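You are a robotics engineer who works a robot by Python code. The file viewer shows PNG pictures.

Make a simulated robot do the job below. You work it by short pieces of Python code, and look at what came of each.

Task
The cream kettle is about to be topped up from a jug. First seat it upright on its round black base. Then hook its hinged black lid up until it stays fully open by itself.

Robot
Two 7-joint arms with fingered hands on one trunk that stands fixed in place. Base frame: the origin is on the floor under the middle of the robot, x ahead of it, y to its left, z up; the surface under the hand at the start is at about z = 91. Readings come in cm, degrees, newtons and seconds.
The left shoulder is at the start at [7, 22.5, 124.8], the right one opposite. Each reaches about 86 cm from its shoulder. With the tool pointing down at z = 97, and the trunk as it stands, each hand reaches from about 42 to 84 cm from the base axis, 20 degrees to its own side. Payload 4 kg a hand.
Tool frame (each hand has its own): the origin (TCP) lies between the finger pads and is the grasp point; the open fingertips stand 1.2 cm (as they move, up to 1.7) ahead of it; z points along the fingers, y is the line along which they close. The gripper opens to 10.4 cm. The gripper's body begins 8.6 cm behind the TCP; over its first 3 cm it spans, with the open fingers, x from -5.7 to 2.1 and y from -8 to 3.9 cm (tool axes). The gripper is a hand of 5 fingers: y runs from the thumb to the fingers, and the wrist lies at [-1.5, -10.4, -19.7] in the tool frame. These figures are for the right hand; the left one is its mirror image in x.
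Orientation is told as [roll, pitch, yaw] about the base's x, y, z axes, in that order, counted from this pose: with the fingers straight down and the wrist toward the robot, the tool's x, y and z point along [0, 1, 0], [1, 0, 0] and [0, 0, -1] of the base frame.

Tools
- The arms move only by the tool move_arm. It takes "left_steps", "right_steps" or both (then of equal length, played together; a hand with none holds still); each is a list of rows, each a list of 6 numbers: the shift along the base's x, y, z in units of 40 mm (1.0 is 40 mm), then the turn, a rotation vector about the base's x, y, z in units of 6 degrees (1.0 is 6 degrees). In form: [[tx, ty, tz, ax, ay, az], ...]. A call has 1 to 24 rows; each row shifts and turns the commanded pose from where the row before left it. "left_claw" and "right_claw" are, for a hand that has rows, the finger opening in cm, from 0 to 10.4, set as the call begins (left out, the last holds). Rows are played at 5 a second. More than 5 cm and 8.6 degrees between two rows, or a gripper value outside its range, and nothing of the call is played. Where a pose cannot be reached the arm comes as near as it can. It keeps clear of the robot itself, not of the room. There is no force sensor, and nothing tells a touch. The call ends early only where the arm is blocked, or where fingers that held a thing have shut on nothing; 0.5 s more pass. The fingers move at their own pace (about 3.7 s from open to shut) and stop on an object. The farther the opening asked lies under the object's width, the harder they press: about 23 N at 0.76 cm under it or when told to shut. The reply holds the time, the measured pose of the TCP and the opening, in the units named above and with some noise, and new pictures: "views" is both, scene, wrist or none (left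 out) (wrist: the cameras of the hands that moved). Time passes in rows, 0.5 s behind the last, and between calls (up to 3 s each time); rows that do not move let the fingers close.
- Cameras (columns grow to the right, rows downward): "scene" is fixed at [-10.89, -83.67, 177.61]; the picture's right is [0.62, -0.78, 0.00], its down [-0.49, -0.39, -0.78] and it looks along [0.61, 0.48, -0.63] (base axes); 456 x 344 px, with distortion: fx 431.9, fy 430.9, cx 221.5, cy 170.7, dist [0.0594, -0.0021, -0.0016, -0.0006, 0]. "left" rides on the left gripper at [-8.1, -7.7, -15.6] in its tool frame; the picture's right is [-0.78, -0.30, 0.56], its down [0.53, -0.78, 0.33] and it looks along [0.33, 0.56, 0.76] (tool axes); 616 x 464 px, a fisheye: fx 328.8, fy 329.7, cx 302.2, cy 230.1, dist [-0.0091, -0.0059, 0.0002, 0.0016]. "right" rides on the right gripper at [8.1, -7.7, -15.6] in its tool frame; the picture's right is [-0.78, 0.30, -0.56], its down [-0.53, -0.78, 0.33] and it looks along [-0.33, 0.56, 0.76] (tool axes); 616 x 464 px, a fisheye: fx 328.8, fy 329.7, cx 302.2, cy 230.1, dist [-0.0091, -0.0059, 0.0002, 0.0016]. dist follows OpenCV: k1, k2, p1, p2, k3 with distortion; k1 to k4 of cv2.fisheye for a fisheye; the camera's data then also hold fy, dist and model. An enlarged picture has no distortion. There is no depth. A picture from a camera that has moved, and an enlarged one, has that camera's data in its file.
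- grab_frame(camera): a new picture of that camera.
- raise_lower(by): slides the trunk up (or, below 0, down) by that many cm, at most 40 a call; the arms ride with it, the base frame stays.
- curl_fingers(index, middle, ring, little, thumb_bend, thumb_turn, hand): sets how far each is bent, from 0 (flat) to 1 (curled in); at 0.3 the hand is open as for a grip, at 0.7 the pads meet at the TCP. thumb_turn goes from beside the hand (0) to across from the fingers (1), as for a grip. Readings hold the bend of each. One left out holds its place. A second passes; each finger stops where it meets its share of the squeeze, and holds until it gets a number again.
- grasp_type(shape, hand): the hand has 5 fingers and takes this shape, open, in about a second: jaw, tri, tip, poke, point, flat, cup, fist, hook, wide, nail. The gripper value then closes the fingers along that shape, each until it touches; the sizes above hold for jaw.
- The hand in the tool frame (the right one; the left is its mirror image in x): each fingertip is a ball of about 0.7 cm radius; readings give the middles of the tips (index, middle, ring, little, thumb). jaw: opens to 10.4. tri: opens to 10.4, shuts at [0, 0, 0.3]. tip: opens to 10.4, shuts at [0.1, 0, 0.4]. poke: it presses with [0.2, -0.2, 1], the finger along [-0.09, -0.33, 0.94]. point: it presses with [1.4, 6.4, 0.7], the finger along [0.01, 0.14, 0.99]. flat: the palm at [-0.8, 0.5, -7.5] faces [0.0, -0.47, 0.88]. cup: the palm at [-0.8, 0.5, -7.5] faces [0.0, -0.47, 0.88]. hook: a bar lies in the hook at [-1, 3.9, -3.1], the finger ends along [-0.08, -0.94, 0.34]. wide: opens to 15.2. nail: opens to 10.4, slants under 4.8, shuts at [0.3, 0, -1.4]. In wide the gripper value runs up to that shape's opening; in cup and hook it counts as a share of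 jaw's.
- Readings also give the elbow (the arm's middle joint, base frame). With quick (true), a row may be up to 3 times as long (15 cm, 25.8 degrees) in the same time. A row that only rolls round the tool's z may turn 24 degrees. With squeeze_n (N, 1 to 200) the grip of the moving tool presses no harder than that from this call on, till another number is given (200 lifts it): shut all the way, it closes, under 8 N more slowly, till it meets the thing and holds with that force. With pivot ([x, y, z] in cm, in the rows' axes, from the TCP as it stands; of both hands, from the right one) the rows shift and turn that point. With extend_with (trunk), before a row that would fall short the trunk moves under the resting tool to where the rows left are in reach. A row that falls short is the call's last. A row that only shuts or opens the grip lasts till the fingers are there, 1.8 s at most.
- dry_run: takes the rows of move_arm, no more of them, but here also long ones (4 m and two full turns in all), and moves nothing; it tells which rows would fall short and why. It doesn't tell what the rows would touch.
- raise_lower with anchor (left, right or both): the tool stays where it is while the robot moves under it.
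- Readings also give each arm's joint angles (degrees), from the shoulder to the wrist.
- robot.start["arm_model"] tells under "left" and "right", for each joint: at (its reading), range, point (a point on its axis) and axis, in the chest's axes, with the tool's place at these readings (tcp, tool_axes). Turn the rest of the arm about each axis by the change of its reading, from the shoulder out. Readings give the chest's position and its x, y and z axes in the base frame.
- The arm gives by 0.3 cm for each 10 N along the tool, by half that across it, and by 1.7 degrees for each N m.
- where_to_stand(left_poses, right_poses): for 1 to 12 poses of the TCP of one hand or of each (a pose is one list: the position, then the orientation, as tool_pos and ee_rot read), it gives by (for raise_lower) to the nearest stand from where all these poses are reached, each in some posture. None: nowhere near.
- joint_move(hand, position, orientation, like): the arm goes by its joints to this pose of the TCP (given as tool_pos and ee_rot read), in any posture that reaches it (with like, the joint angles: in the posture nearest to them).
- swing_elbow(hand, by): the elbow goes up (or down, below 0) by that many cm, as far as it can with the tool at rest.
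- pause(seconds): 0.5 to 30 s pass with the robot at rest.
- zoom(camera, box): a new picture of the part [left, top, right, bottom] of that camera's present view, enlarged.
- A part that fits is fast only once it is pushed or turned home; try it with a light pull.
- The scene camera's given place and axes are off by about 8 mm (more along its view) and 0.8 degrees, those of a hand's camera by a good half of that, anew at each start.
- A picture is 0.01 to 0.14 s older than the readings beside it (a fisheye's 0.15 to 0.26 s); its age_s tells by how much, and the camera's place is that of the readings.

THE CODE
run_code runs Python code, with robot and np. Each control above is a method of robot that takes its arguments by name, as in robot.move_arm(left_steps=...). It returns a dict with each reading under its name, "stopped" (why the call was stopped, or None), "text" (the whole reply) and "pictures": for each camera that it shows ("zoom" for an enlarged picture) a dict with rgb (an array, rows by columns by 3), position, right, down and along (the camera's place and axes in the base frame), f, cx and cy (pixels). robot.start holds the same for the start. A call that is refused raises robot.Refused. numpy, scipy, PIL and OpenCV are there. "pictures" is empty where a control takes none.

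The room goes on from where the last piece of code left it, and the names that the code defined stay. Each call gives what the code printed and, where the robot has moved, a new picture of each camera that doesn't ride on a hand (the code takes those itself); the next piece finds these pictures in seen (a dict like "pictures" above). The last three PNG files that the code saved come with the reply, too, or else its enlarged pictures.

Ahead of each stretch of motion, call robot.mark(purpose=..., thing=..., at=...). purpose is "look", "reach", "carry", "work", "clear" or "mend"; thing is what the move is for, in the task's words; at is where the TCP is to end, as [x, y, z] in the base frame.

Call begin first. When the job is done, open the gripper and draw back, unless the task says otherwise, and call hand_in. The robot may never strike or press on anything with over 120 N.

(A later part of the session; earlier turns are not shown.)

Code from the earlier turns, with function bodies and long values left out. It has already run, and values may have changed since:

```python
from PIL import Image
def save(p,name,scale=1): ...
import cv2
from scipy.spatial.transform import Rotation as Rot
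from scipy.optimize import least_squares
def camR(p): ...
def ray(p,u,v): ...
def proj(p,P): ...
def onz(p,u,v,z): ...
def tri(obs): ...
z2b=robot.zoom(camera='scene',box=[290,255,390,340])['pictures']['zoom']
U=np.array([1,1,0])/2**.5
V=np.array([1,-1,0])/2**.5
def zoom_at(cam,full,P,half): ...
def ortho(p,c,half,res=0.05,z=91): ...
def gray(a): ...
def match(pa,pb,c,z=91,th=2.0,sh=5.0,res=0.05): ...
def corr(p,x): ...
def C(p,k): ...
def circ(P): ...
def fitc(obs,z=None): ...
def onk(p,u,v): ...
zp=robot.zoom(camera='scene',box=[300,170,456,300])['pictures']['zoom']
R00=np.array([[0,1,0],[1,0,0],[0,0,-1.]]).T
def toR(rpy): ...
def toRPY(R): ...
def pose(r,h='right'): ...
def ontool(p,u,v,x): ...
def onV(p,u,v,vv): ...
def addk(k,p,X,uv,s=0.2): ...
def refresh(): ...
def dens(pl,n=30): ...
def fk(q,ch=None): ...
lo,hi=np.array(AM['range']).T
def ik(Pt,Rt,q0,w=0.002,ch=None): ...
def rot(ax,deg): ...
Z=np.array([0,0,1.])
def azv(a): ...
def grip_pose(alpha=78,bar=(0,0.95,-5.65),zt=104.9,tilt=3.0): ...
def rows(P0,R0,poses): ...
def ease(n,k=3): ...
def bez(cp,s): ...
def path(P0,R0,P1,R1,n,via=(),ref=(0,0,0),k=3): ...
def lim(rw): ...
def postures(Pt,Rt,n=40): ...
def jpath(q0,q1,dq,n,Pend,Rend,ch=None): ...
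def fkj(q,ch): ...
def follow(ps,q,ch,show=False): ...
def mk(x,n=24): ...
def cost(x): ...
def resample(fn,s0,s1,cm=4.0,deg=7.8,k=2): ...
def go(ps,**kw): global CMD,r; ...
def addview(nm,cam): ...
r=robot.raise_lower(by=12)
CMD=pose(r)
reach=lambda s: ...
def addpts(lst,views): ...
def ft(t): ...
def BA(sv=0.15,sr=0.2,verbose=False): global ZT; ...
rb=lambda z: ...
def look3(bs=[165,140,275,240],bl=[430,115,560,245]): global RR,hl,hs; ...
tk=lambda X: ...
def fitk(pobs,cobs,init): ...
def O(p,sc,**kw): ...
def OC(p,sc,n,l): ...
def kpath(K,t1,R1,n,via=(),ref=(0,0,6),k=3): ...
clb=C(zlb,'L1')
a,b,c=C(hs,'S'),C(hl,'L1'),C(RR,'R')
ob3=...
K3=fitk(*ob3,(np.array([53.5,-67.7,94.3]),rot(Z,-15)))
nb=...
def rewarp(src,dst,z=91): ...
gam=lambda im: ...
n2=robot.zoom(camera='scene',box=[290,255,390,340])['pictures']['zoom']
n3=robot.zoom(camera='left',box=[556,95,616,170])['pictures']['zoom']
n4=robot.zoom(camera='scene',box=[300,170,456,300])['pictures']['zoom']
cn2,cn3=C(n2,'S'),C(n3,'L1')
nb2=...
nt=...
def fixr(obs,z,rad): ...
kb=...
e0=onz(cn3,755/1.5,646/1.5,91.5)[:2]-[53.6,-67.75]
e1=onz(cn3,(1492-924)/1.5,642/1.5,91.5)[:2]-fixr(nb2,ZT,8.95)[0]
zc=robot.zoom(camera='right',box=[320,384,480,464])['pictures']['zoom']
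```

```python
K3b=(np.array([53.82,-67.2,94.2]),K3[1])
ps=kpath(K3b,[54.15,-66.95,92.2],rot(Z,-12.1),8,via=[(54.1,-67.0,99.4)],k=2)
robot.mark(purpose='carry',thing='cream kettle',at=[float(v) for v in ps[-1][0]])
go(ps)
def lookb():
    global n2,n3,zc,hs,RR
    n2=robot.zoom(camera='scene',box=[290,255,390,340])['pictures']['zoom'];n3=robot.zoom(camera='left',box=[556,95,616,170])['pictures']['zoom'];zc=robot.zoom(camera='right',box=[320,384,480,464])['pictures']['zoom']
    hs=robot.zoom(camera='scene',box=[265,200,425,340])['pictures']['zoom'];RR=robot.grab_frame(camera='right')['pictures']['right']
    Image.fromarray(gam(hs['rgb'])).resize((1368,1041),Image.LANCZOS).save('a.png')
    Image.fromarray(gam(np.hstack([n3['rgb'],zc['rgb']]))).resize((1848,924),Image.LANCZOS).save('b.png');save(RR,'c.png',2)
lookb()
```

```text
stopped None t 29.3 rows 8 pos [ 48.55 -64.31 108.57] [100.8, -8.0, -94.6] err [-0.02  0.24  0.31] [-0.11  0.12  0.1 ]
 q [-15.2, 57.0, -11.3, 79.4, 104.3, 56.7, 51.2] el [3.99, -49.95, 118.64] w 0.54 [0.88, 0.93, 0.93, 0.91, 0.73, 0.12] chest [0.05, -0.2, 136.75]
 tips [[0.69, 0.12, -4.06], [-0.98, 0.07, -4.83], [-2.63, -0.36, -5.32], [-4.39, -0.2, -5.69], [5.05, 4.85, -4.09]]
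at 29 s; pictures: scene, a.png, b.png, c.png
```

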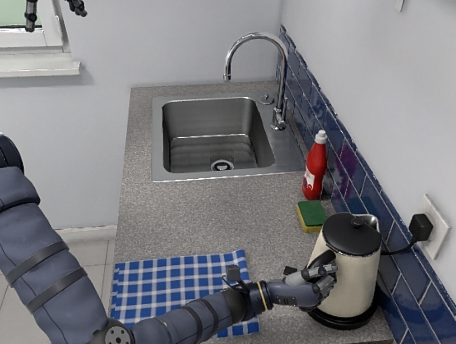

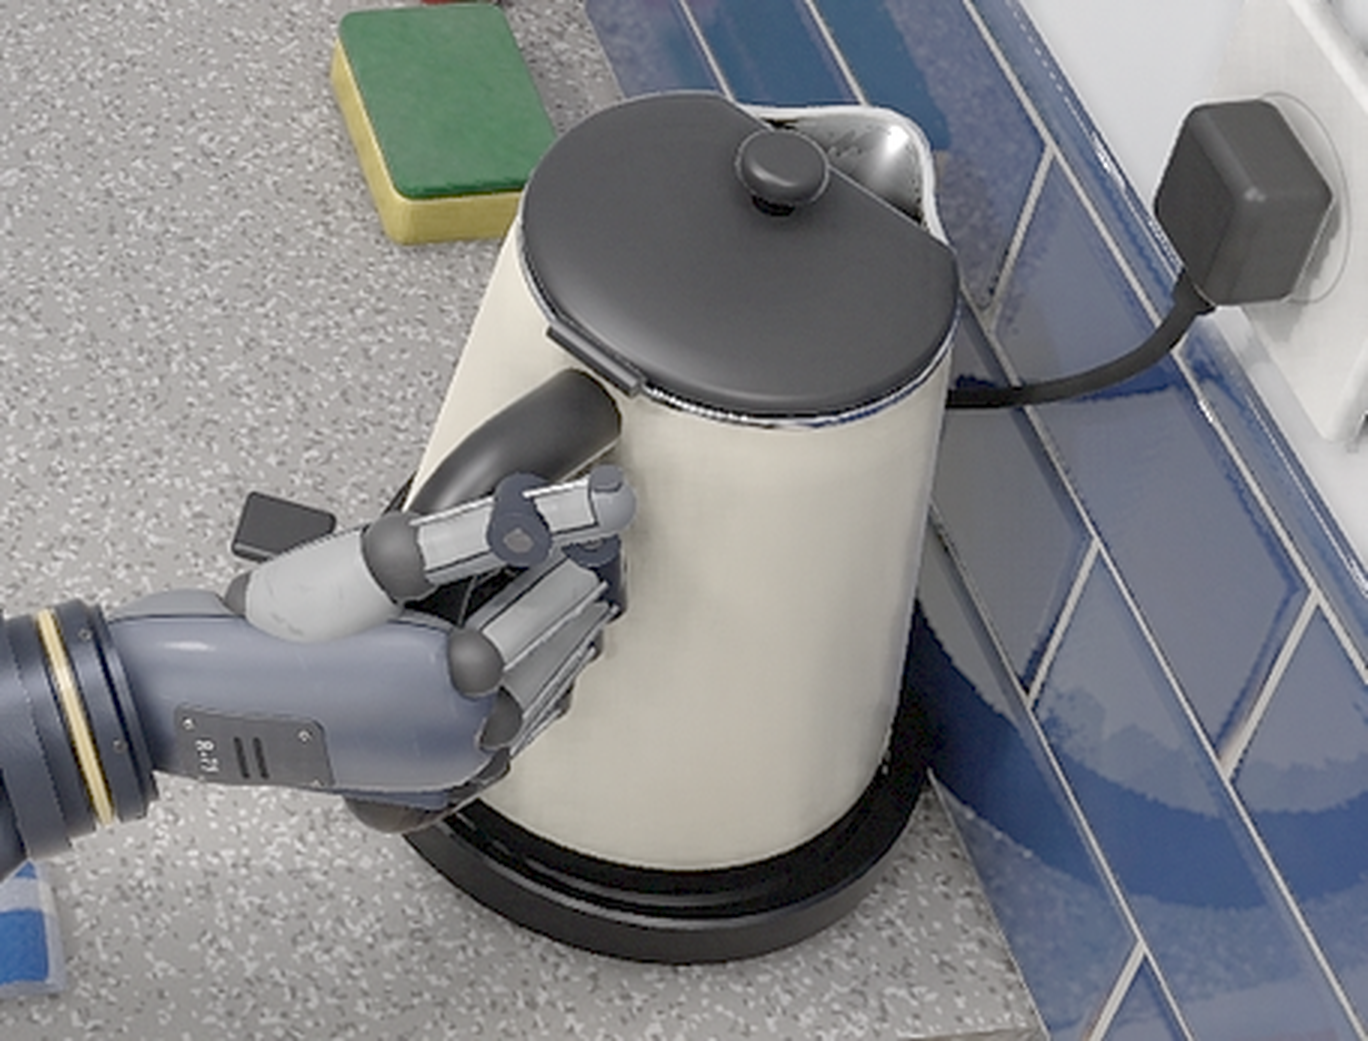

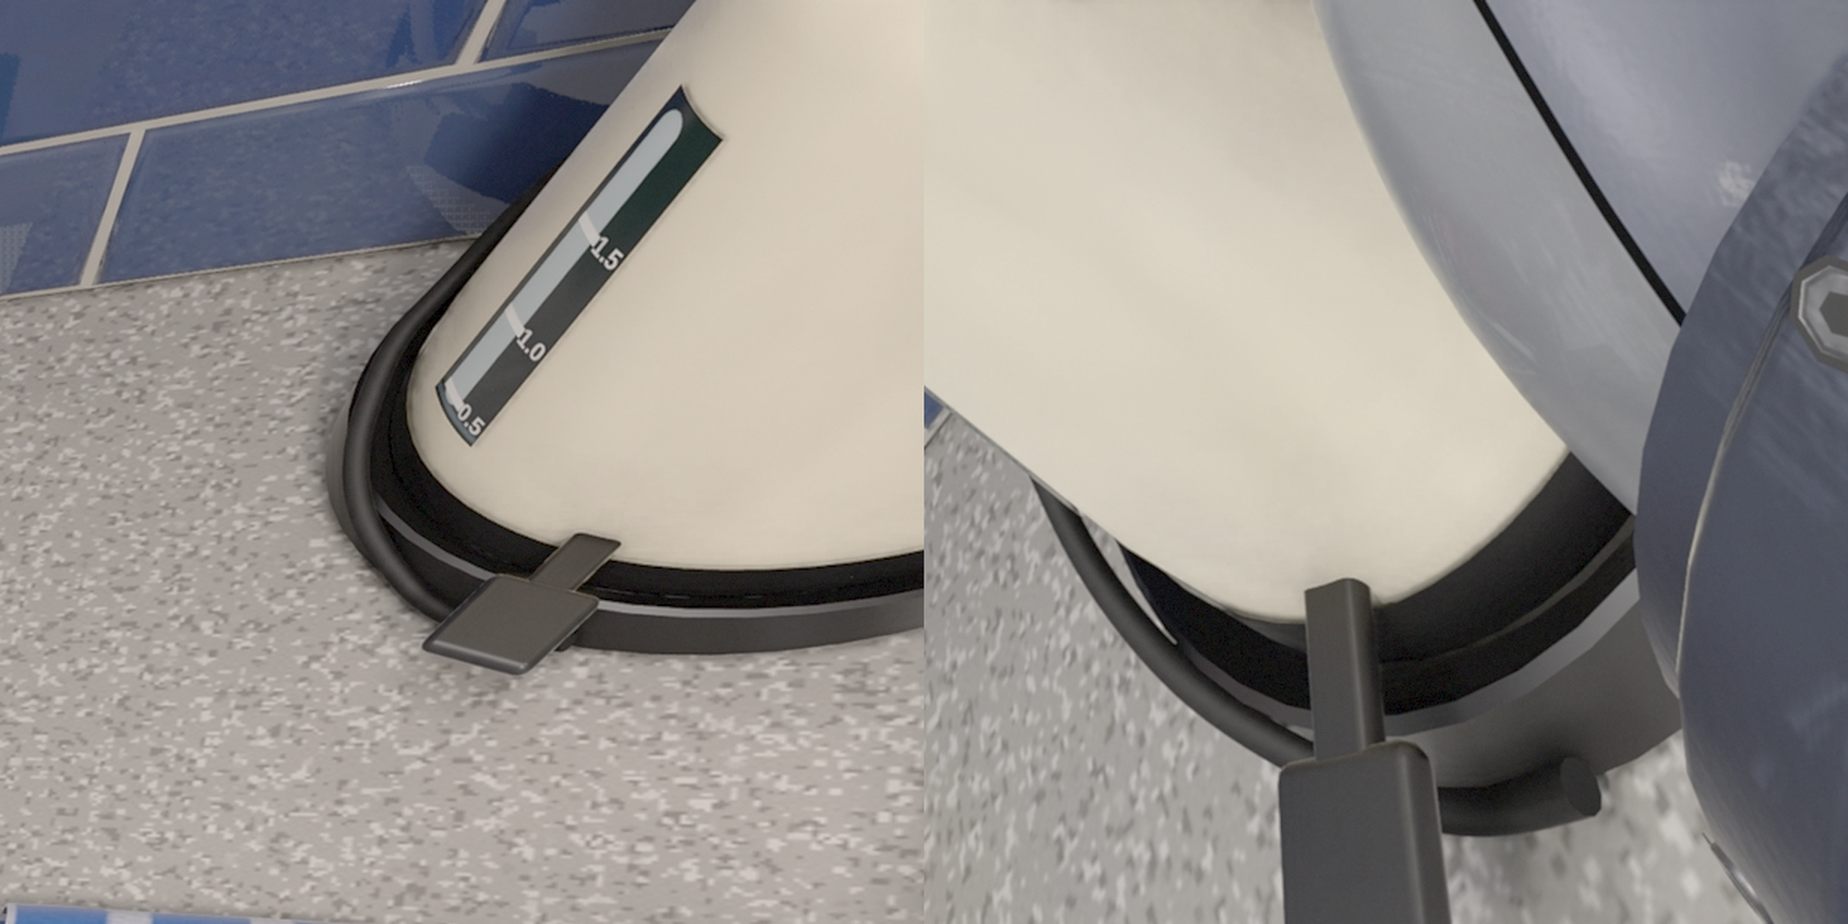

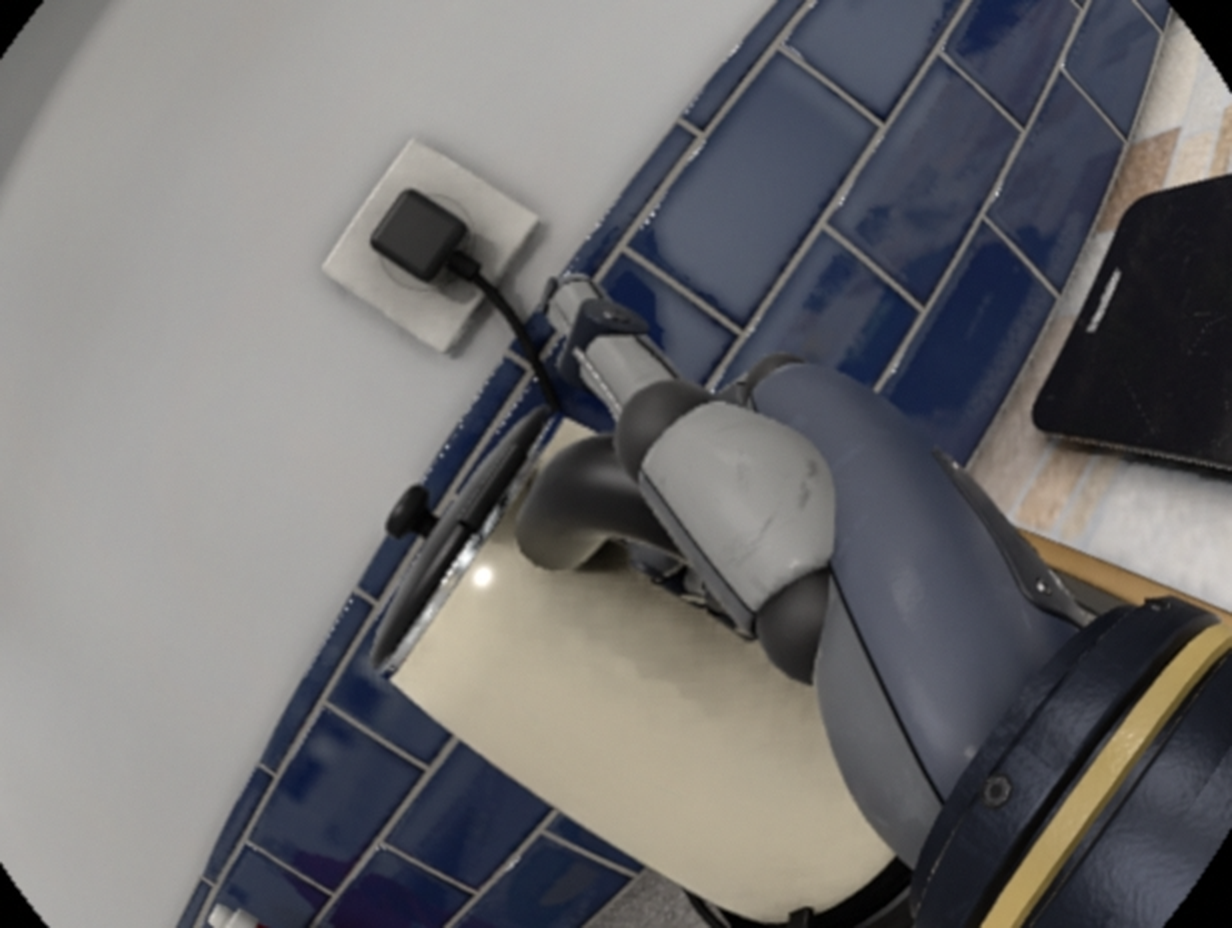

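```python
a,b,c=C(hs,'S'),C(n3,'L1'),C(RR,'R')
K4=fitk(O(a,3,hr=(637,386),hl=(552,331),knob=(782,168),spout=(913,122),cr=(947,245),cl=(717,95))+O(b,1.5,lever=(512,621))+O(c,2,knob=(408,511)),
  OC(a,3,'band',[(490,808),(560,848),(640,869),(720,870),(790,850),(845,813)])+OC(b,1.5,'band',[(407,410),(440,483),(520,531),(650,564),(780,570),(915,553)]),K3)
Pc,Rc=CMD
robot.mark(purpose='clear',thing='kettle handle',at=[float(v) for v in Pc+Rc@[-0.4,0.3,-0.4]])
go([CMD]*2+path(Pc,Rc,Pc+Rc@[-0.4,0.3,-0.4],Rc,6),right_claw=6.0);lookb()
```

```text
kettle [ 54.23 -66.94  92.45] ypr [-12.01  -0.68  -0.37] tilt 0.8 lowest 92.34 rms 0.119 max 0.41
stopped None t 32.9 rows 8 pos [ 48.2  -64.83 107.97] [100.8, -8.0, -94.5] err [-0.03  0.05  0.13] [-0.11  0.12  0.2 ]
 q [-14.6, 56.5, -11.8, 77.4, 103.0, 56.4, 53.0] el [4.28, -49.6, 117.97] w 2.29 [0.79, 0.76, 0.77, 0.8, 0.75, 0.13] chest [-0.04, 0.02, 136.79]
 tips [[0.78, 1.41, -3.02], [-1.06, 1.53, -2.47], [-2.71, 1.11, -3.02], [-4.41, 0.54, -4.29], [5.1, 4.85, -4.17]]
at 33 s; pictures: scene, a.png, b.png, c.png
```

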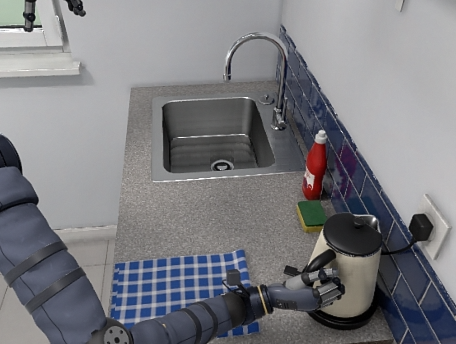

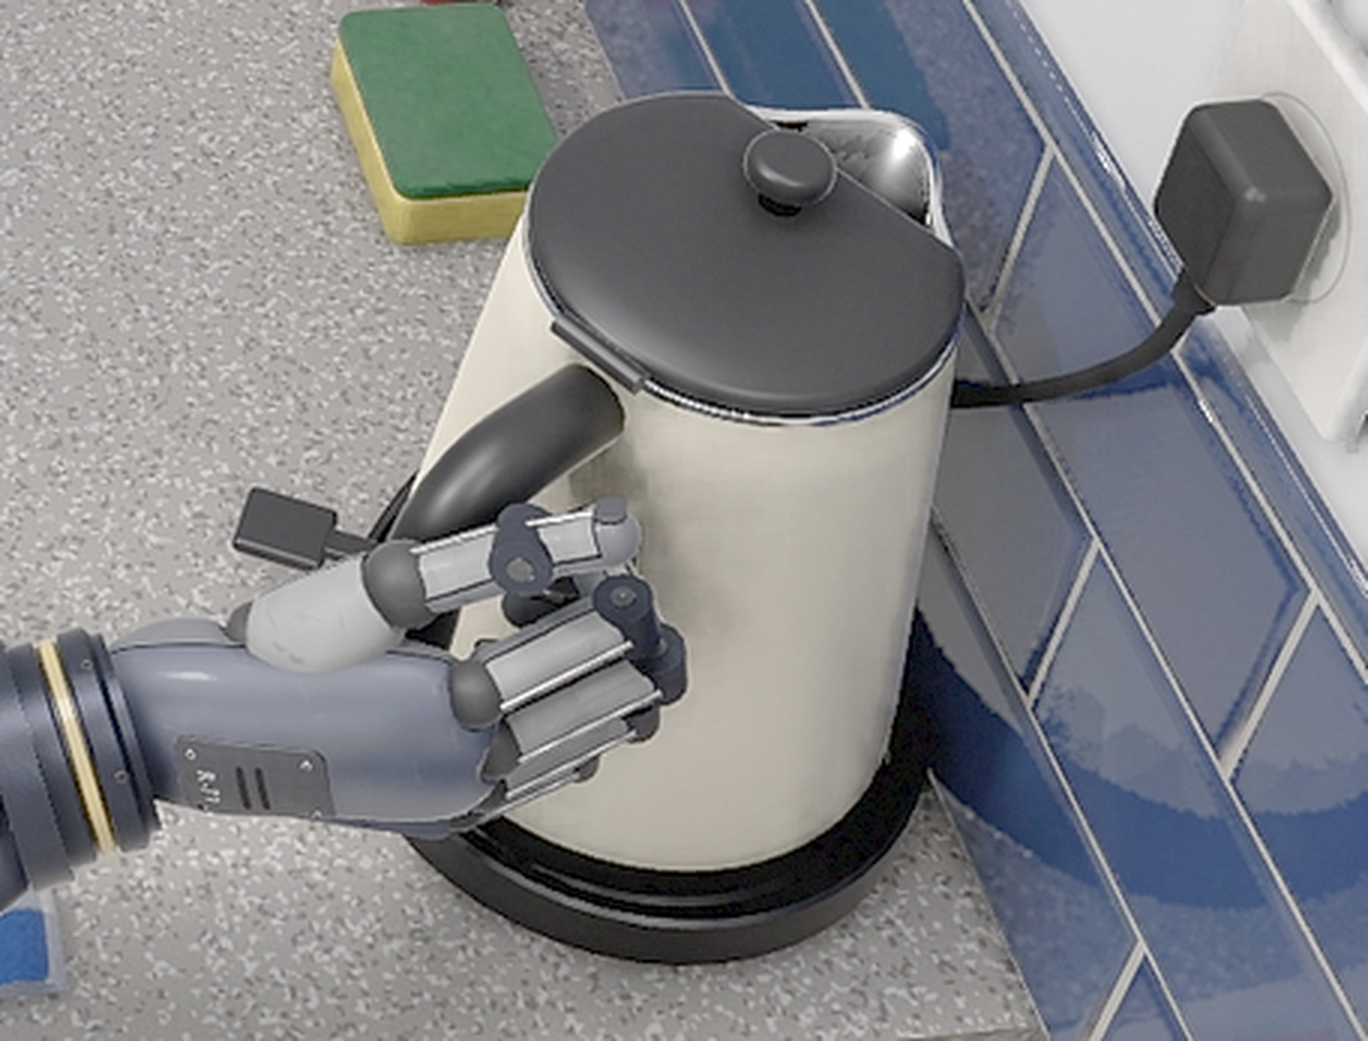

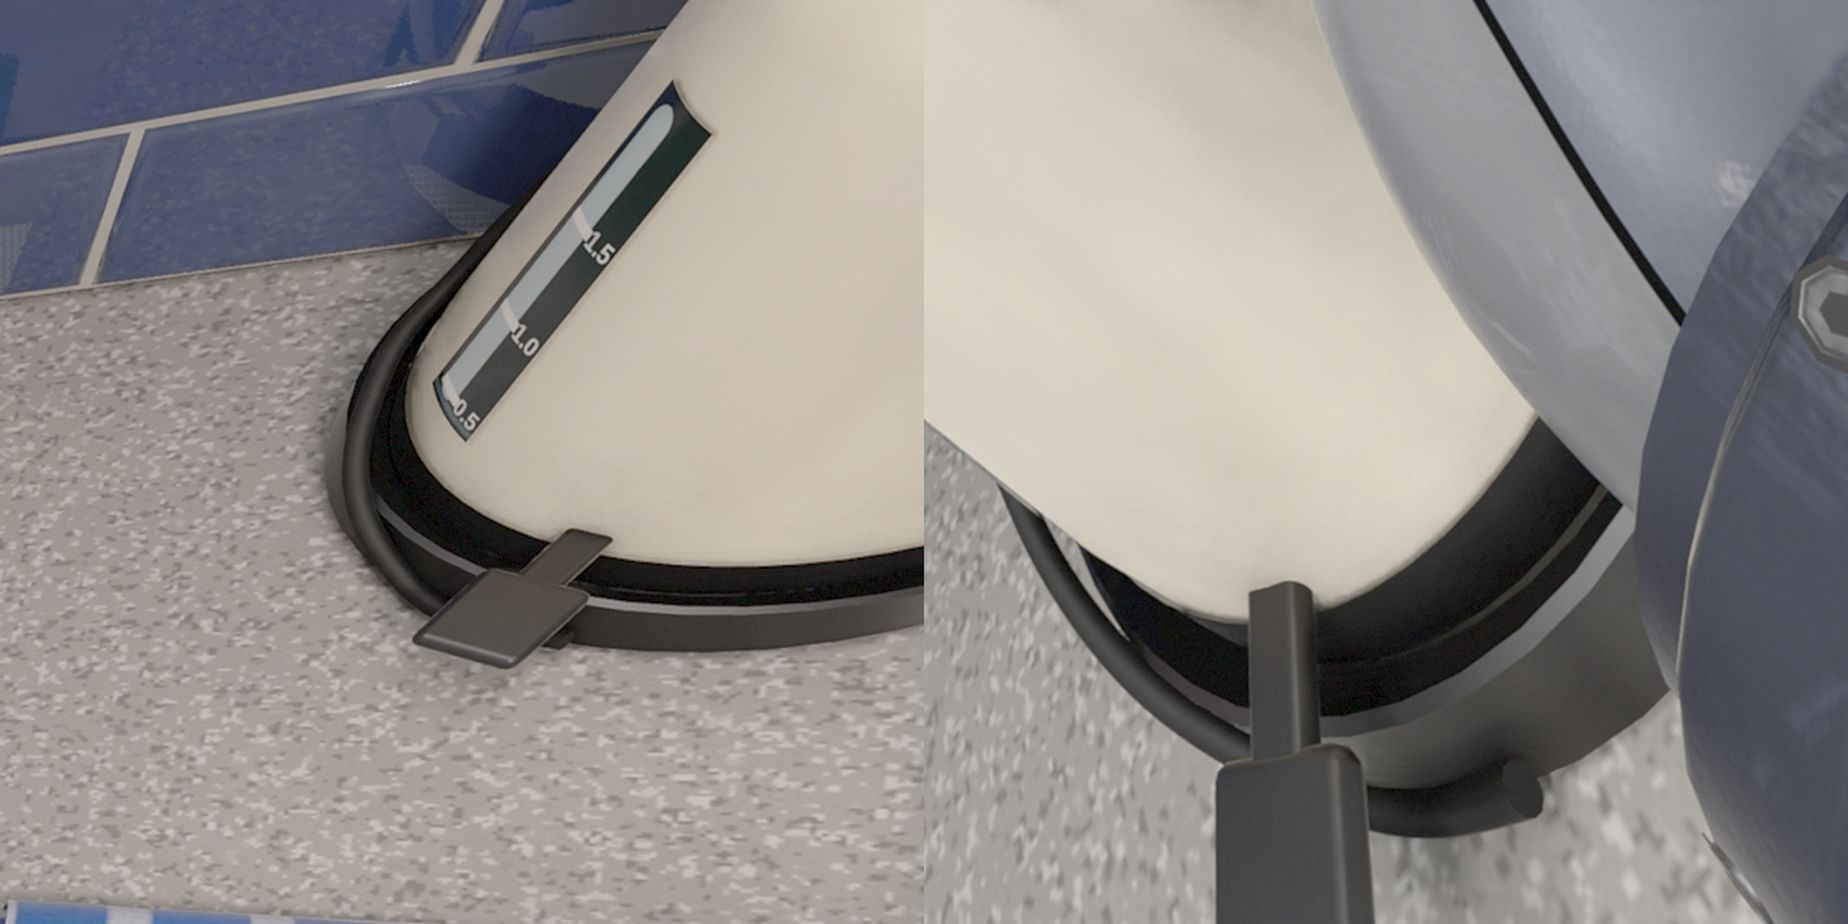

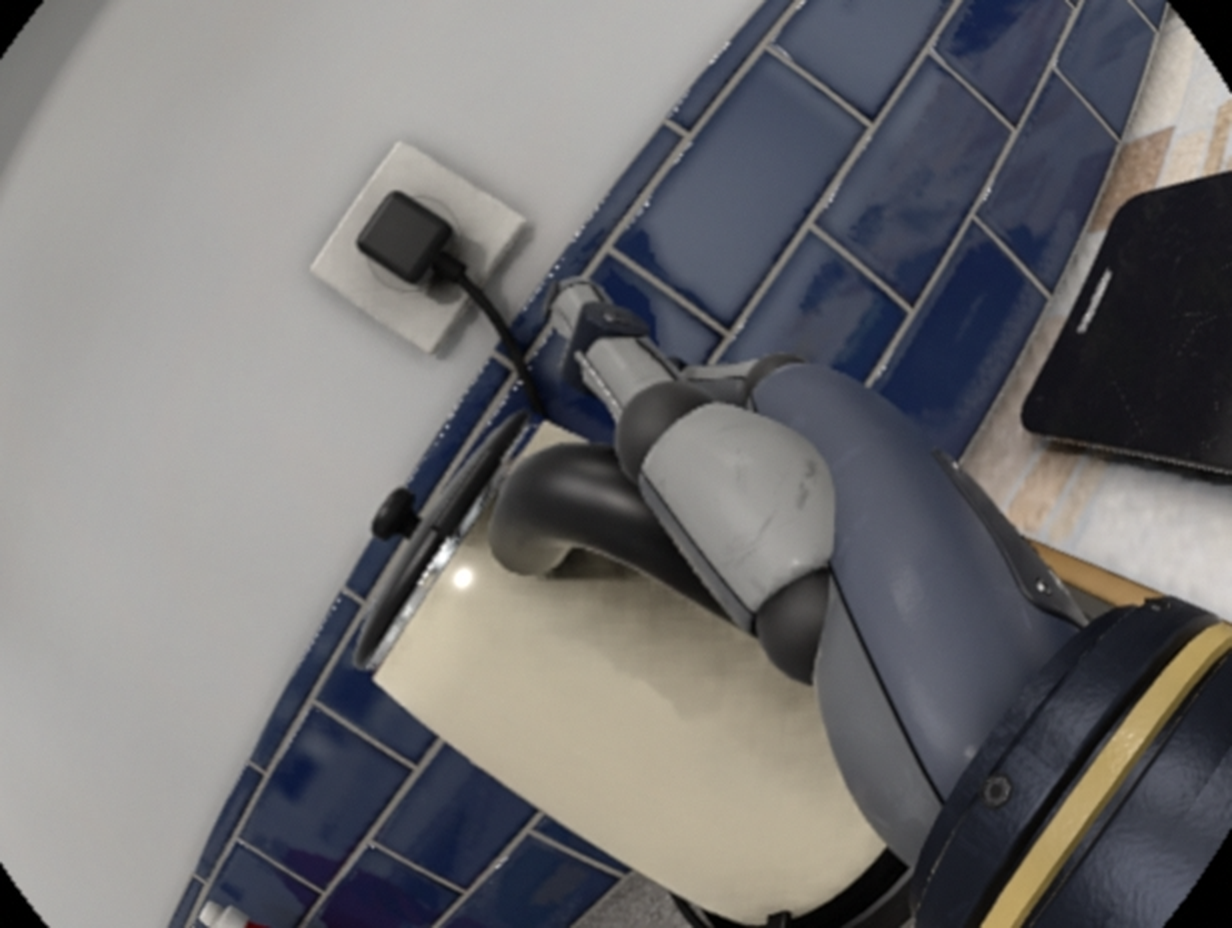

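```python
a,b,c=C(hs,'S'),C(n3,'L1'),C(RR,'R')
ob5=(O(a,3,hr=(640,383),hl=(557,326),knob=(790,168),spout=(921,127),cr=(954,250),cl=(728,96))+O(b,1.5,lever=(502,615))+O(c,2,knob=(393,513)),
  OC(a,3,'band',[(500,815),(560,848),(640,869),(720,871),(790,852),(845,816)])+OC(b,1.5,'band',[(406,410),(440,483),(520,530),(650,562),(780,567),(915,548)]))
K5=fitk(*ob5,K4)
KT=np.array([54.3,-66.97,92.45]);KR=rot(Z,-13.2)
TI=np.array([[0.81,3.3,-1.59],[-0.97,3.65,-1.07],[-2.94,3.14,-1.4],[-4.55,2.1,-3.02],[5.01,4.83,-4.17]])
def cloud(T):
    c=[(*t,0.75) for t in T]
    for x_,o in ((0.9,(0,0)),(-1,(.3,.4)),(-2.8,(0,0)),(-4.6,(-1,-1))):
        c+=[(x_,4.7+o[0],-2.4+o[1],.85),(x_,5.6+o[0],-4.6+o[1],.9),(x_,2.8+o[0],-7.6+o[1],1.0),(x_,0,-9,1.2),(x_,-3.5,-10.7,1.4)]
    c+=[(4,3.1,-5.6,1.1),(3.2,.26,-7.3,1.1),(2,-2,-8.8,1.5),(-1.5,-6,-14,3.8),(-1.5,-10.4,-19.7,4.8),(8.1,-8.5,-16.5,2.8)]
    return np.array(c)
HP=dens([(-6,17.8),(-9.5,17.9),(-10.9,17.1),(-11.95,15.3),(-12.5,7.3),(-12,5.1),(-10.7,4.2),(-7.5,3.5)],8);HP=np.c_[HP[:,0],0*HP[:,0],HP[:,1]]
def clear(p,R,T=TI):
    c=cloud(T);W=p+c[:,:3]@R.T;k=(W-KT)@KR;rr=c[:,3]
    dr=np.hypot(k[:,0],k[:,1])-np.interp(k[:,2],[3,19.5],[7.8,5.9]);dz=k[:,2]-20.7
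    body=np.where((dr>0)&(dz>0),np.hypot(dr,dz),np.maximum(dr,dz))-rr
    han=np.linalg.norm(k[:,None]-HP,axis=2).min(1)-1.17-rr
    kn=np.linalg.norm(k-[1.5,0,22.0],axis=1)-1.2-rr
    q=np.c_[W@U,W@V,W[:,2]];pl=np.linalg.norm(q-np.clip(q,[-19.5,91,117],[-14.5,96,124.5]),axis=1)-rr
    return np.array([body.min(),han.min(),kn.min(),(94.5-q[:,1]-rr).min(),pl.min()])
def hookframe(T):
    ex=T[0]-T[1];ex/=np.linalg.norm(ex);ez=np.array([0,0,1.]);ez-=ex*(ex@ez);ez/=np.linalg.norm(ez);return (T[0]+T[1])/2,np.array([ex,np.cross(ez,ex),ez]).T
HG=np.array([-5.92,0,19.9])
def hookpose(th,phi,x,h,T=TI,y=0.0):
    m,F=hookframe(T);R=KR@rot([0,1,0],-phi)@R00@F.T
    X=KT+KR@(HG+rot([0,1,0],-th)@(np.array([x,y,h])-HG));return X-R@m,R
Ph,Rh_=hookpose(0,20,4.0,24.6);print(Ph,toRPY(Rh_))
Pc,Rc=CMD;m=hookframe(TI)[0];out=Rc@[0,0.72,-0.69];out[2]=-0.1
A0=Pc+Rc@m;A1=Ph+Rh_@m;rv=Rot.from_matrix(Rh_@Rc.T).as_rotvec();print(np.degrees(np.linalg.norm(rv)))
cps=[A0,A0+7*out,A0+9*out+[0,0,6],A1+KR@[-14,-5,6],A1+KR@[-1,0,3],A1]
def over(s):
    u=np.clip((s-0.2)/0.72,0,1);u=u*u*(3-2*u);R=Rot.from_rotvec(rv*u).as_matrix()@Rc;return bez(cps,s)-R@m,R
ps=resample(over,0,1,cm=2.2,deg=7.5,k=3);print(len(ps),lim(rows(*CMD,ps)))
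Tn=np.array(r['right_fingertips'])
for p,R in ps: print(KR.T@(p+R@m-KT),clear(p,R),clear(p,R,Tn)[:2])
arc=[hookpose(th,20+th*0.52,2.7,21.45) for th in range(0,111,10)]
for p,R in arc[::2]: print(clear(p,R))
_=follow(ps+arc,np.array(r['right_joint angles']),np.array(r['chest position']),True)
print(robot.dry_run(right_steps=rows(*CMD,ps[1::2]+arc)[:24])['text'])
```

```text
kettle [ 54.09 -67.06  92.51] ypr [-12.77  -0.04  -0.48] tilt 0.5 lowest 92.44 rms 0.086 max 0.24
[ 55.66 -66.93 114.49] [-11.76 -22.68 -24.8 ]
109.6353900706332
21 (np.float64(2.120004881078095), np.float64(7.299942041577788))
[-7.55 -3.58 15.49] [ 0.49  0.57  9.65 11.73 12.05] [1.68 0.57]
[-8.36 -4.76 15.59] [ 1.77  1.96 10.64 11.8  12.04] [2.77 1.18]
[-9.47 -6.37 16.41] [ 3.68  3.73 11.89 11.9  11.72] [4.47 2.55]
[-10.15  -7.39  18.22] [ 5.12  5.06 12.35 11.93 10.98] [5.81 3.72]
[-10.14  -7.53  19.86] [ 5.74  5.64 12.08 11.82 10.11] [6.27 4.32]
[-9.89 -7.39 21.02] [ 5.66  5.96 11.68 11.66  9.32] [6.32 4.62]
[-9.52 -7.14 22.  ] [ 5.33  6.18 11.2  11.45  8.64] [6.08 4.9 ]
[-9.07 -6.81 22.85] [ 5.01  6.33 10.64 11.2   8.04] [5.78 5.12]
[-8.54 -6.44 23.61] [ 4.73  6.53 10.04 10.91  7.52] [5.49 5.35]
[-7.94 -6.02 24.3 ] [ 4.5   6.76  9.41 10.58  7.09] [5.24 5.63]
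[-7.26 -5.57 24.91] [ 4.35  7.01  8.74 10.2   6.7 ] [5.02 5.94]
[-6.52 -5.09 25.45] [4.3  7.25 8.04 9.77 6.27] [4.86 6.28]
[-5.69 -4.57 25.92] [4.35 7.41 7.3  9.3  5.8 ] [4.78 6.62]
[-4.77 -4.02 26.31] [4.52 7.6  6.52 8.76 5.26] [4.79 6.93]
[-3.75 -3.44 26.61] [4.66 7.84 5.69 8.16 4.66] [4.92 7.21]
[-2.6  -2.81 26.81] [4.92 8.13 4.82 7.46 4.04] [5.21 7.46]
[-1.26 -2.12 26.87] [5.26 8.53 3.9  6.64 3.21] [5.49 7.78]
[ 0.42 -1.33 26.69] [5.17 9.11 2.94 5.59 2.89] [5.53 8.21]
[ 2.5  -0.46 25.99] [4.54 9.86 2.2  4.21 2.51] [5.   8.68]
[ 3.62 -0.08 25.19] [3.74 9.98 1.98 3.45 2.83] [4.21 8.74]
[ 4.  -0.  24.6] [3.15 9.72 1.78 3.17 2.96] [3.61 8.49]
[ 0.    6.72 -0.33  4.28  2.94]
[2.85 7.64 0.54 5.44 3.43]
[5.18 8.36 3.11 7.35 4.74]
[6.52 8.74 5.69 9.84 6.56]
[ 7.    8.79  8.09 12.56  9.15]
[ 7.29  8.08 10.19 15.1  11.6 ]
[ 47.7  -65.37 107.79] [101.  -8. -95.] [-15.  57. -12.  77. 103.  57.  54.] 0.0 el [  4.03 -49.83 118.49] wr [ 29.47 -54.2  101.21]
[ 46.65 -66.32 107.89] [101.  -8. -95.] [-17.  58. -11.  76. 103.  57.  57.] 0.01 el [  3.52 -50.23 119.2 ] wr [ 28.43 -55.15 101.31]
[ 45.2  -67.64 108.71] [101.  -8. -95.] [-22.  60.  -9.  77. 104.  58.  59.] 0.03 el [  2.68 -51.   120.68] wr [ 26.99 -56.45 102.13]
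[ 44.28 -68.47 110.42] [100.  -9. -94.] [-28.  64.  -5.  80. 107.  58.  58.] 0.09 el [  1.92 -52.14 123.13] wr [ 25.88 -57.47 104.1 ]
[ 44.14 -68.62 111.66] [ 94. -14. -92.] [-37.  70.  -1.  84. 110.  58.  54.] 0.17 el [  1.81 -53.48 126.58] wr [ 24.97 -58.39 106.48]
[ 44.26 -68.57 112.44] [ 88. -18. -89.] [-48.  76.   6.  86. 114.  58.  50.] 0.21 el [  2.33 -54.45 129.86] wr [ 24.44 -59.07 108.53]
[ 44.48 -68.47 113.05] [ 81. -22. -86.] [-61.  77.  19.  89. 115.  54.  45.] 0.08 el [  1.97 -54.78 131.95] wr [ 24.04 -59.75 110.66]
[ 44.77 -68.35 113.57] [ 74. -25. -82.] [-66.  75.  29.  91. 114.  47.  37.] 1.46 el [  0.68 -54.58 132.1 ] wr [ 24.66 -60.18 113.16]
[ 45.11 -68.23 114.03] [ 67. -28. -77.] [-66.  71.  35.  92. 114.  38.  26.] 2.38 el [ -0.73 -54.19 131.61] wr [ 25.1  -60.53 115.55]
[ 45.51 -68.11 114.45] [ 59. -31. -72.] [-66.  69.  40.  94. 117.  31.  15.] 2.52 el [ -1.59 -53.92 131.34] wr [ 25.43 -60.74 117.63]
[ 45.96 -67.99 114.84] [ 51. -32. -67.] [-66.  69.  45.  95. 125.  25.   0.] 3.54 el [ -1.81 -53.87 131.37] wr [ 26.27 -60.85 120.06]
[ 46.47 -67.88 115.21] [ 43. -34. -61.] [-66.  69.  50.  97. 137.  21. -18.] 6.15 el [ -1.52 -54.   131.65] wr [ 27.58 -60.85 123.2 ]
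[ 47.06 -67.78 115.55] [ 34. -34. -55.] [-66.  70.  56.  98. 154.  19. -39.] 10.07 el [ -1.09 -54.17 132.04] wr [ 28.86 -60.74 127.04]
[ 47.74 -67.68 115.86] [ 25. -34. -49.] [-66.  70.  62. 100. 164.  20. -62.] 13.99 el [ -0.75 -54.31 132.4 ] wr [ 29.65 -60.52 130.81]
[ 48.53 -67.58 116.14] [ 17. -33. -43.] [-66.  70.  66. 104. 164.  27. -81.] 19.57 el [ -0.59 -54.38 132.65] wr [ 30.05 -59.23 134.15]
[ 49.46 -67.47 116.36] [  9. -31. -37.] [-66.  73.  65. 106. 164.  34. -96.] 20.75 el [ -0.06 -54.53 132.87] wr [ 30.84 -57.28 134.37]
[ 50.59 -67.36 116.5 ] [  1. -28. -32.] [ -66.   77.   63.  105.  164.   40. -107.] 20.42 el [  1.87 -54.97 133.63] wr [ 32.93 -55.51 133.54]
[ 52.1  -67.21 116.45] [ -6. -25. -28.] [ -66.   83.   59.  104.  164.   45. -114.] 19.89 el [  4.66 -55.37 134.73] wr [ 35.61 -53.96 132.47]
[ 54.11 -67.02 115.88] [-12. -23. -25.] [ -66.   89.   56.  100.  164.   46. -116.] 19.17 el [  7.97 -55.49 136.06] wr [ 38.54 -52.9  131.19]
[ 55.28 -66.92 115.09] [-12. -23. -25.] [ -66.   92.   53.   96.  164.   43. -112.] 18.02 el [  9.76 -55.4  136.75] wr [ 39.96 -52.92 129.93]
[ 55.66 -66.93 114.49] [-12. -23. -25.] [ -66.   93.   50.   95.  164.   42. -111.] 17.22 el [ 10.56 -55.32 137.03] wr [ 40.48 -53.32 128.92]
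[ 54.4  -66.63 111.34] [-12. -23. -25.] [ -66.   93.   46.   94.  164.   39. -103.] 15.5 el [ 10.22 -55.36 136.77] wr [ 39.53 -53.67 126.61]
[ 54.25 -66.59 112.58] [-11. -28. -25.] [-66.  91.  45.  93. 164.  36. -97.] 11.11 el [  9.42 -55.42 136.36] wr [ 38.43 -55.03 125.26]
[ 53.87 -66.51 113.76] [ -9. -33. -26.] [-66.  89.  45.  94. 164.  35. -90.] 7.38 el [  8.13 -55.48 135.78] wr [ 37.14 -55.68 124.68]
[ 53.29 -66.37 114.82] [ -8. -38. -27.] [-66.  86.  45.  96. 164.  35. -81.] 3.28 el [  6.68 -55.47 135.13] wr [ 35.67 -55.92 123.99]
[ 52.52 -66.19 115.74] [ -6. -43. -28.] [-65.  83.  44.  98. 162.  36. -72.] 0.02 el [  5.23 -55.39 134.43] wr [ 34.15 -55.75 123.08]
[ 51.6  -65.97 116.48] [ -4. -48. -29.] [-64.  80.  42. 100. 151.  39. -64.] 0.05 el [  3.87 -55.22 133.63] wr [ 32.65 -55.4  121.96]
[ 50.56 -65.73 117.01] [ -2. -53. -31.] [-62.  78.  39. 101. 142.  42. -56.] 0.06 el [  2.65 -54.99 132.79] wr [ 31.21 -55.06 120.58]
[ 49.44 -65.47 117.33] [  1. -58. -34.] [-61.  76.  35. 102. 133.  46. -49.] 0.06 el [  1.67 -54.74 131.99] wr [ 29.86 -54.74 118.96]
[ 48.29 -65.2  117.42] [  5. -63. -37.] [-59.  74.  31. 102. 125.  51. -42.] 0.06 el [  1.04 -54.52 131.33] wr [ 28.65 -54.46 117.09]
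[ 47.14 -64.93 117.27] [ 11. -67. -42.] [-58.  74.  26. 101. 118.  57. -35.] 0.06 el [  0.89 -54.41 130.85] wr [ 27.6  -54.22 114.99]
[ 46.03 -64.67 116.88] [ 19. -72. -49.] [-55.  74.  19. 100. 113.  65. -29.] 0.06 el [  1.32 -54.42 130.48] wr [ 26.78 -54.04 112.68]
[ 45.01 -64.43 116.28] [ 31. -76. -61.] [-48.  75.   8.  97. 110.  73. -24.] 0.07 el [  2.11 -54.39 129.75] wr [ 26.23 -53.89 110.18]
every row is in reach
right fingertips at the last pose, as now bent (base frame): [[43.0, -62.5, 118.5], [42.5, -64.3, 118.2], [41.2, -65.4, 117.6], [39.1, -66.2, 117.2], [44.7, -59.1, 122.5]]
at 33 s; pictures: scene
```

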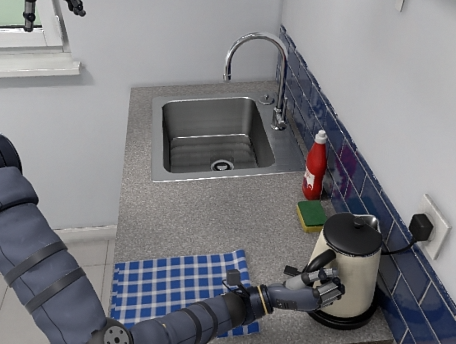

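```python
def ik2(Pt,Rt,q0,ch,w=0.003):
    def f(q):
        p,R,_,_=fkj(q,ch);return np.r_[p-Pt,20*Rot.from_matrix(R@Rt.T).as_rotvec(),w*(q-q0)]
    s=least_squares(f,np.clip(q0,lo+4.1,hi-4.1),bounds=(lo+4,hi-4));return s.x,np.linalg.norm(s.fun[:6])
chn=np.array(r['chest position'])
def follow2(ps,q):
    for p,R in ps:
        q,e=ik2(p,R,q,chn);pp=fkj(q,chn)[2];print(p,q.round(0),round(e,2),'el',pp[3],'wr',pp[5])
    return q
follow2(ps+arc,np.array(r['right_joint angles']))
print()
follow2(arc[::2],np.array([15,50,-20,90,20,40,40.]))
```

```text
[ 47.7  -65.37 107.79] [-15.  57. -12.  77. 103.  57.  54.] 0.0 el [  4.04 -49.83 118.49] wr [ 29.47 -54.2  101.21]
[ 46.65 -66.32 107.89] [-17.  58. -11.  76. 103.  57.  57.] 0.0 el [  3.51 -50.23 119.2 ] wr [ 28.42 -55.15 101.31]
[ 45.2  -67.64 108.71] [-22.  60.  -9.  77. 104.  58.  59.] 0.0 el [  2.66 -50.99 120.66] wr [ 26.97 -56.47 102.12]
[ 44.28 -68.47 110.42] [-28.  64.  -5.  80. 107.  58.  58.] 0.0 el [  1.84 -52.09 123.07] wr [ 25.83 -57.51 104.1 ]
[ 44.14 -68.62 111.66] [-37.  69.   0.  84. 110.  57.  54.] 0.0 el [  1.57 -53.37 126.39] wr [ 24.88 -58.48 106.51]
[ 44.26 -68.57 112.44] [-47.  73.   8.  86. 112.  55.  49.] 0.0 el [  1.4  -54.08 128.91] wr [ 24.34 -59.17 108.59]
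[ 44.48 -68.47 113.05] [-56.  73.  18.  89. 112.  50.  42.] 0.0 el [  0.49 -54.18 130.09] wr [ 24.04 -59.72 110.61]
[ 44.77 -68.35 113.57] [-62.  72.  27.  91. 112.  44.  35.] 0.0 el [ -0.53 -54.08 130.73] wr [ 23.98 -60.16 112.63]
[ 45.11 -68.23 114.03] [-62.  69.  33.  92. 113.  35.  24.] 0.0 el [ -1.86 -53.64 130.22] wr [ 24.14 -60.49 114.66]
[ 45.51 -68.11 114.45] [-62.  67.  38.  94. 117.  28.  12.] 0.0 el [ -2.59 -53.36 129.94] wr [ 24.52 -60.71 116.68]
[ 45.96 -67.99 114.84] [-62.  67.  42.  95. 127.  22.  -5.] 0.0 el [ -2.84 -53.28 129.91] wr [ 25.12 -60.82 118.68]
[ 46.47 -67.88 115.21] [-62.  67.  45.  96. 143.  18. -28.] 0.01 el [ -2.67 -53.37 130.09] wr [ 25.96 -60.81 120.64]
[ 47.06 -67.78 115.55] [-62.  68.  48.  97. 160.  17. -50.] 0.24 el [ -2.12 -53.61 130.45] wr [ 26.99 -60.7  122.23]
[ 47.74 -67.68 115.86] [-62.  70.  47.  96. 160.  18. -55.] 1.46 el [ -1.19 -53.96 130.93] wr [ 27.95 -60.61 122.44]
[ 48.53 -67.58 116.14] [-62.  72.  46.  95. 160.  19. -60.] 2.65 el [ -0.09 -54.32 131.49] wr [ 29.05 -60.4  122.61]
[ 49.46 -67.47 116.36] [-62.  75.  45.  94. 160.  21. -64.] 3.8 el [  1.22 -54.68 132.15] wr [ 30.32 -60.09 122.73]
[ 50.59 -67.36 116.5 ] [-62.  78.  43.  93. 160.  22. -68.] 4.88 el [  2.84 -55.04 132.97] wr [ 31.82 -59.71 122.79]
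[ 52.1  -67.21 116.45] [-62.  83.  41.  91. 160.  24. -71.] 5.85 el [  5.03 -55.35 134.07] wr [ 33.69 -59.36 122.77]
[ 54.11 -67.02 115.88] [-62.  89.  37.  87. 160.  24. -70.] 6.31 el [  8.09 -55.48 135.61] wr [ 36.05 -59.37 122.64]
[ 55.28 -66.92 115.09] [-46. 142. -28.  87. 160.  25.  -1.] 0.02 el [ 26.46 -43.62 153.06] wr [ 40.73 -57.4  129.16]
[ 55.66 -66.93 114.49] [-48. 142. -28.  86. 160.  26.   0.] 0.0 el [ 27.12 -43.42 152.51] wr [ 41.12 -57.4  128.56]
[ 54.4  -66.63 111.34] [-52. 142. -28.  87. 160.  31.   2.] 0.0 el [ 28.1  -43.64 150.82] wr [ 39.85 -57.1  125.41]
[ 54.25 -66.59 112.58] [-52. 142. -29.  90. 160.  38.   3.] 0.0 el [ 27.87 -43.64 151.17] wr [ 38.53 -56.79 125.12]
[ 53.87 -66.51 113.76] [-51. 142. -31.  93. 160.  46.   6.] 0.02 el [ 27.93 -43.48 151.33] wr [ 37.1  -56.48 124.65]
[ 53.29 -66.37 114.82] [-49. 139. -31.  95. 160.  52.   3.] 0.0 el [ 26.46 -44.79 151.41] wr [ 35.64 -56.11 123.98]
[ 52.52 -66.19 115.74] [-48. 137. -31.  98. 159.  60.   3.] 0.0 el [ 25.64 -45.62 151.19] wr [ 34.15 -55.76 123.09]
[ 51.6  -65.97 116.48] [-48. 135. -31. 100. 158.  67.   2.] 0.0 el [ 24.83 -46.55 150.68] wr [ 32.66 -55.41 121.96]
[ 50.56 -65.73 117.01] [-48. 132. -30. 101. 157.  74.   2.] 0.0 el [ 24.05 -47.55 149.86] wr [ 31.22 -55.07 120.59]
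[ 49.44 -65.47 117.33] [-49. 129. -29. 102. 156.  82.   2.] 0.0 el [ 23.3  -48.62 148.69] wr [ 29.88 -54.76 118.96]
[ 48.29 -65.2  117.42] [-51. 126. -28. 102. 154.  89.   2.] 0.0 el [ 22.55 -49.7  147.17] wr [ 28.66 -54.47 117.09]
[ 47.14 -64.93 117.27] [-54. 122. -25. 101. 152.  95.   2.] 0.0 el [ 21.81 -50.74 145.3 ] wr [ 27.62 -54.23 114.99]
[ 46.03 -64.67 116.88] [-59. 119. -20. 100. 150. 101.   2.] 0.0 el [ 21.12 -51.65 143.12] wr [ 26.8  -54.04 112.67]
[ 45.01 -64.43 116.28] [-62. 108. -10.  97. 139. 102.  -5.] 0.01 el [ 16.63 -53.93 139.72] wr [ 26.23 -53.91 110.18]

[ 54.4  -66.63 111.34] [  8.  82. -19.  87.  26. -37.  57.] 0.0 el [  9.54 -55.05 131.88] wr [ 39.86 -57.1  125.41]
[ 53.87 -66.51 113.76] [  6.  92. -29.  93.   1. -34.  95.] 0.01 el [  8.68 -55.47 137.09] wr [ 37.13 -56.45 124.65]
[ 52.52 -66.19 115.74] [  8.  97. -41.  98. -23. -41. 126.] 0.0 el [  8.05 -55.35 139.91] wr [ 34.16 -55.75 123.09]
[ 50.56 -65.73 117.01] [  8.  99. -48. 101. -37. -54. 144.] 0.0 el [  7.74 -55.25 140.91] wr [ 31.23 -55.06 120.58]
[ 48.29 -65.2  117.42] [  6.  98. -53. 102. -47. -68. 154.] 0.0 el [  7.81 -55.34 140.09] wr [ 28.67 -54.46 117.09]
[ 46.03 -64.67 116.88] [  4.  94. -56. 100. -55. -82. 161.] 0.0 el [  8.02 -55.5  137.36] wr [ 26.81 -54.03 112.67]
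at 33 s; pictures: none, as the robot has not moved
```

```python
def ik_el(Pt,Rt,q0,ez):
    def f(q):
        p,R,pp,_=fkj(q,chn);return np.r_[p-Pt,20*Rot.from_matrix(R@Rt.T).as_rotvec(),0.3*(pp[3][2]-ez),0.001*(q-q0)]
    return least_squares(f,q0,bounds=(lo,hi)).x
qn=np.array(r['right_joint angles'])
for ez in (108,105):
    q=qn
    for e_ in np.linspace(118,ez,6): q=ik_el(*CMD,q,e_)
    print('elbow',ez,q.round(0),fkj(q,chn)[2][3])
    for i,(p,R) in enumerate(ps+arc):
        q,e=ik2(p,R,q,chn);pp=fkj(q,chn)[2]
        if i%2==0: print(p,q.round(0),round(e,2),'el',pp[3],'wr',pp[5])
```

```text
elbow 108 [-10.  27.  25.  77.  58.  26.  61.] [  3.84 -38.39 108.  ]
[ 47.7  -65.37 107.79] [-11.  28.  25.  77.  58.  26.  62.] 0.0 el [  3.45 -38.77 108.26] wr [ 29.47 -54.2  101.21]
[ 45.2  -67.64 108.71] [-15.  31.  27.  77.  59.  26.  66.] 0.0 el [  1.51 -40.27 109.49] wr [ 26.97 -56.47 102.12]
[ 44.14 -68.62 111.66] [-20.  33.  34.  84.  59.  17.  60.] 0.0 el [ -0.68 -41.36 110.77] wr [ 24.88 -58.48 106.51]
[ 44.48 -68.47 113.05] [-22.  35.  38.  89.  55.   6.  53.] 0.0 el [ -1.68 -42.35 111.85] wr [ 24.04 -59.72 110.61]
[ 45.11 -68.23 114.03] [-24.  37.  42.  92.  50.  -5.  48.] 0.0 el [ -1.88 -43.6  112.97] wr [ 24.14 -60.49 114.66]
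[ 45.96 -67.99 114.84] [-25.  42.  43.  95.  44. -16.  45.] 0.0 el [ -1.63 -45.54 114.74] wr [ 25.13 -60.82 118.69]
[ 47.06 -67.78 115.55] [-26.  48.  43.  97.  39. -25.  43.] 0.0 el [ -0.85 -48.04 117.36] wr [ 27.05 -60.68 122.56]
[ 48.53 -67.58 116.14] [-26.  57.  40.  97.  36. -33.  41.] 0.0 el [  0.78 -50.74 120.83] wr [ 29.94 -60.06 126.06]
[ 50.59 -67.36 116.5 ] [-25.  67.  33.  95.  34. -40.  41.] 0.0 el [  3.61 -53.33 125.46] wr [ 33.97 -58.95 128.89]
[ 54.11 -67.02 115.88] [ -2.  76.   5.  89.  33. -45.  39.] 0.0 el [  8.61 -54.55 129.02] wr [ 39.52 -57.51 129.92]
[ 55.66 -66.93 114.49] [  8.  72.  -2.  86.  31. -46.  36.] 0.0 el [ 10.32 -53.79 126.81] wr [ 41.12 -57.39 128.56]
[ 54.25 -66.59 112.58] [ -5.  67.   9.  90.  22. -41.  41.] 0.0 el [  7.72 -52.98 124.12] wr [ 38.53 -56.78 125.12]
[ 53.29 -66.37 114.82] [-12.  58.  22.  95.  11. -36.  43.] 0.0 el [  5.27 -50.92 120.07] wr [ 35.65 -56.11 123.98]
[ 51.6  -65.97 116.48] [-14.  48.  30. 100.   2. -28.  44.] 0.0 el [  3.29 -47.56 115.6 ] wr [ 32.66 -55.41 121.96]
[ 49.44 -65.47 117.33] [-14.  36.  36. 102.  -5. -17.  43.] 0.0 el [  2.21 -42.91 111.26] wr [ 29.88 -54.76 118.96]
[ 47.14 -64.93 117.27] [-12.  25.  41. 101.  -9.  -3.  41.] 0.0 el [  2.41 -37.59 107.76] wr [ 27.62 -54.23 114.99]
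[ 45.01 -64.43 116.28] [ -8.  16.  46.  97. -10.  14.  38.] 0.0 el [  3.72 -33.   105.63] wr [ 26.24 -53.9  110.17]
elbow 105 [  0.  14.  44.  77.  -5.  17. 105.] [  8.57 -31.55 105.06]
[ 47.7  -65.37 107.79] [ -0.  14.  44.  77.  -4.  18. 105.] 0.0 el [  8.18 -31.93 105.15] wr [ 29.47 -54.19 101.21]
[ 45.2  -67.64 108.71] [ -4.  17.  45.  77.  -3.  17. 109.] 0.0 el [  6.11 -33.73 105.73] wr [ 26.97 -56.46 102.12]
[ 44.14 -68.62 111.66] [-11.  23.  44.  84.  -4.  10. 110.] 0.0 el [  2.6  -36.84 107.35] wr [ 24.88 -58.47 106.52]
[ 44.48 -68.47 113.05] [-19.  31.  41.  89.  -6.   4. 109.] 0.0 el [ -0.55 -40.75 110.3 ] wr [ 24.04 -59.72 110.62]
[ 45.11 -68.23 114.03] [-27.  41.  40.  92.  -6.  -3. 108.] 0.0 el [ -2.78 -44.98 114.64] wr [ 24.14 -60.49 114.66]
[ 45.96 -67.99 114.84] [-37.  52.  40.  95.  -5. -10. 107.] 0.0 el [ -3.62 -49.18 120.45] wr [ 25.13 -60.81 118.69]
[ 47.06 -67.78 115.55] [-51.  64.  44.  97.   0. -16. 103.] 0.0 el [ -2.59 -52.62 127.2 ] wr [ 27.05 -60.67 122.56]
[ 48.53 -67.58 116.14] [-62.  72.  52.  97.  15. -23.  85.] 0.0 el [ -0.07 -54.36 131.68] wr [ 29.95 -60.05 126.06]
[ 50.59 -67.36 116.5 ] [-62.  79.  53.  95.  29. -32.  65.] 0.0 el [  3.51 -55.18 133.62] wr [ 33.97 -58.95 128.88]
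[ 54.11 -67.02 115.88] [-62.  91.  50.  89.  33. -37.  58.] 0.0 el [  9.24 -55.44 136.55] wr [ 39.52 -57.51 129.92]
[ 55.66 -66.93 114.49] [-62.  95.  45.  86.  31. -34.  65.] 0.0 el [ 11.49 -55.2  137.6 ] wr [ 41.12 -57.39 128.56]
[ 54.25 -66.59 112.58] [-62.  92.  40.  90.  13. -33.  82.] 0.0 el [  9.67 -55.4  136.53] wr [ 38.53 -56.78 125.12]
[ 53.29 -66.37 114.82] [-60.  85.  39.  95.  -7. -35.  98.] 0.0 el [  6.52 -55.45 134.75] wr [ 35.65 -56.1  123.98]
[ 51.6  -65.97 116.48] [-55.  78.  35. 100. -28. -37. 112.] 0.0 el [  3.35 -55.   132.24] wr [ 32.67 -55.4  121.96]
[ 49.44 -65.47 117.33] [-49.  70.  29. 102. -48. -41. 125.] 0.0 el [  0.45 -53.88 128.84] wr [ 29.88 -54.75 118.96]
[ 47.14 -64.93 117.27] [-45.  64.  24. 101. -67. -47. 139.] 0.0 el [ -1.41 -52.53 125.89] wr [ 27.63 -54.22 114.99]
[ 45.01 -64.43 116.28] [-40.  60.  15.  97. -82. -58. 152.] 0.0 el [ -1.77 -51.38 123.36] wr [ 26.24 -53.9  110.17]
at 33 s; pictures: none, as the robot has not moved
```

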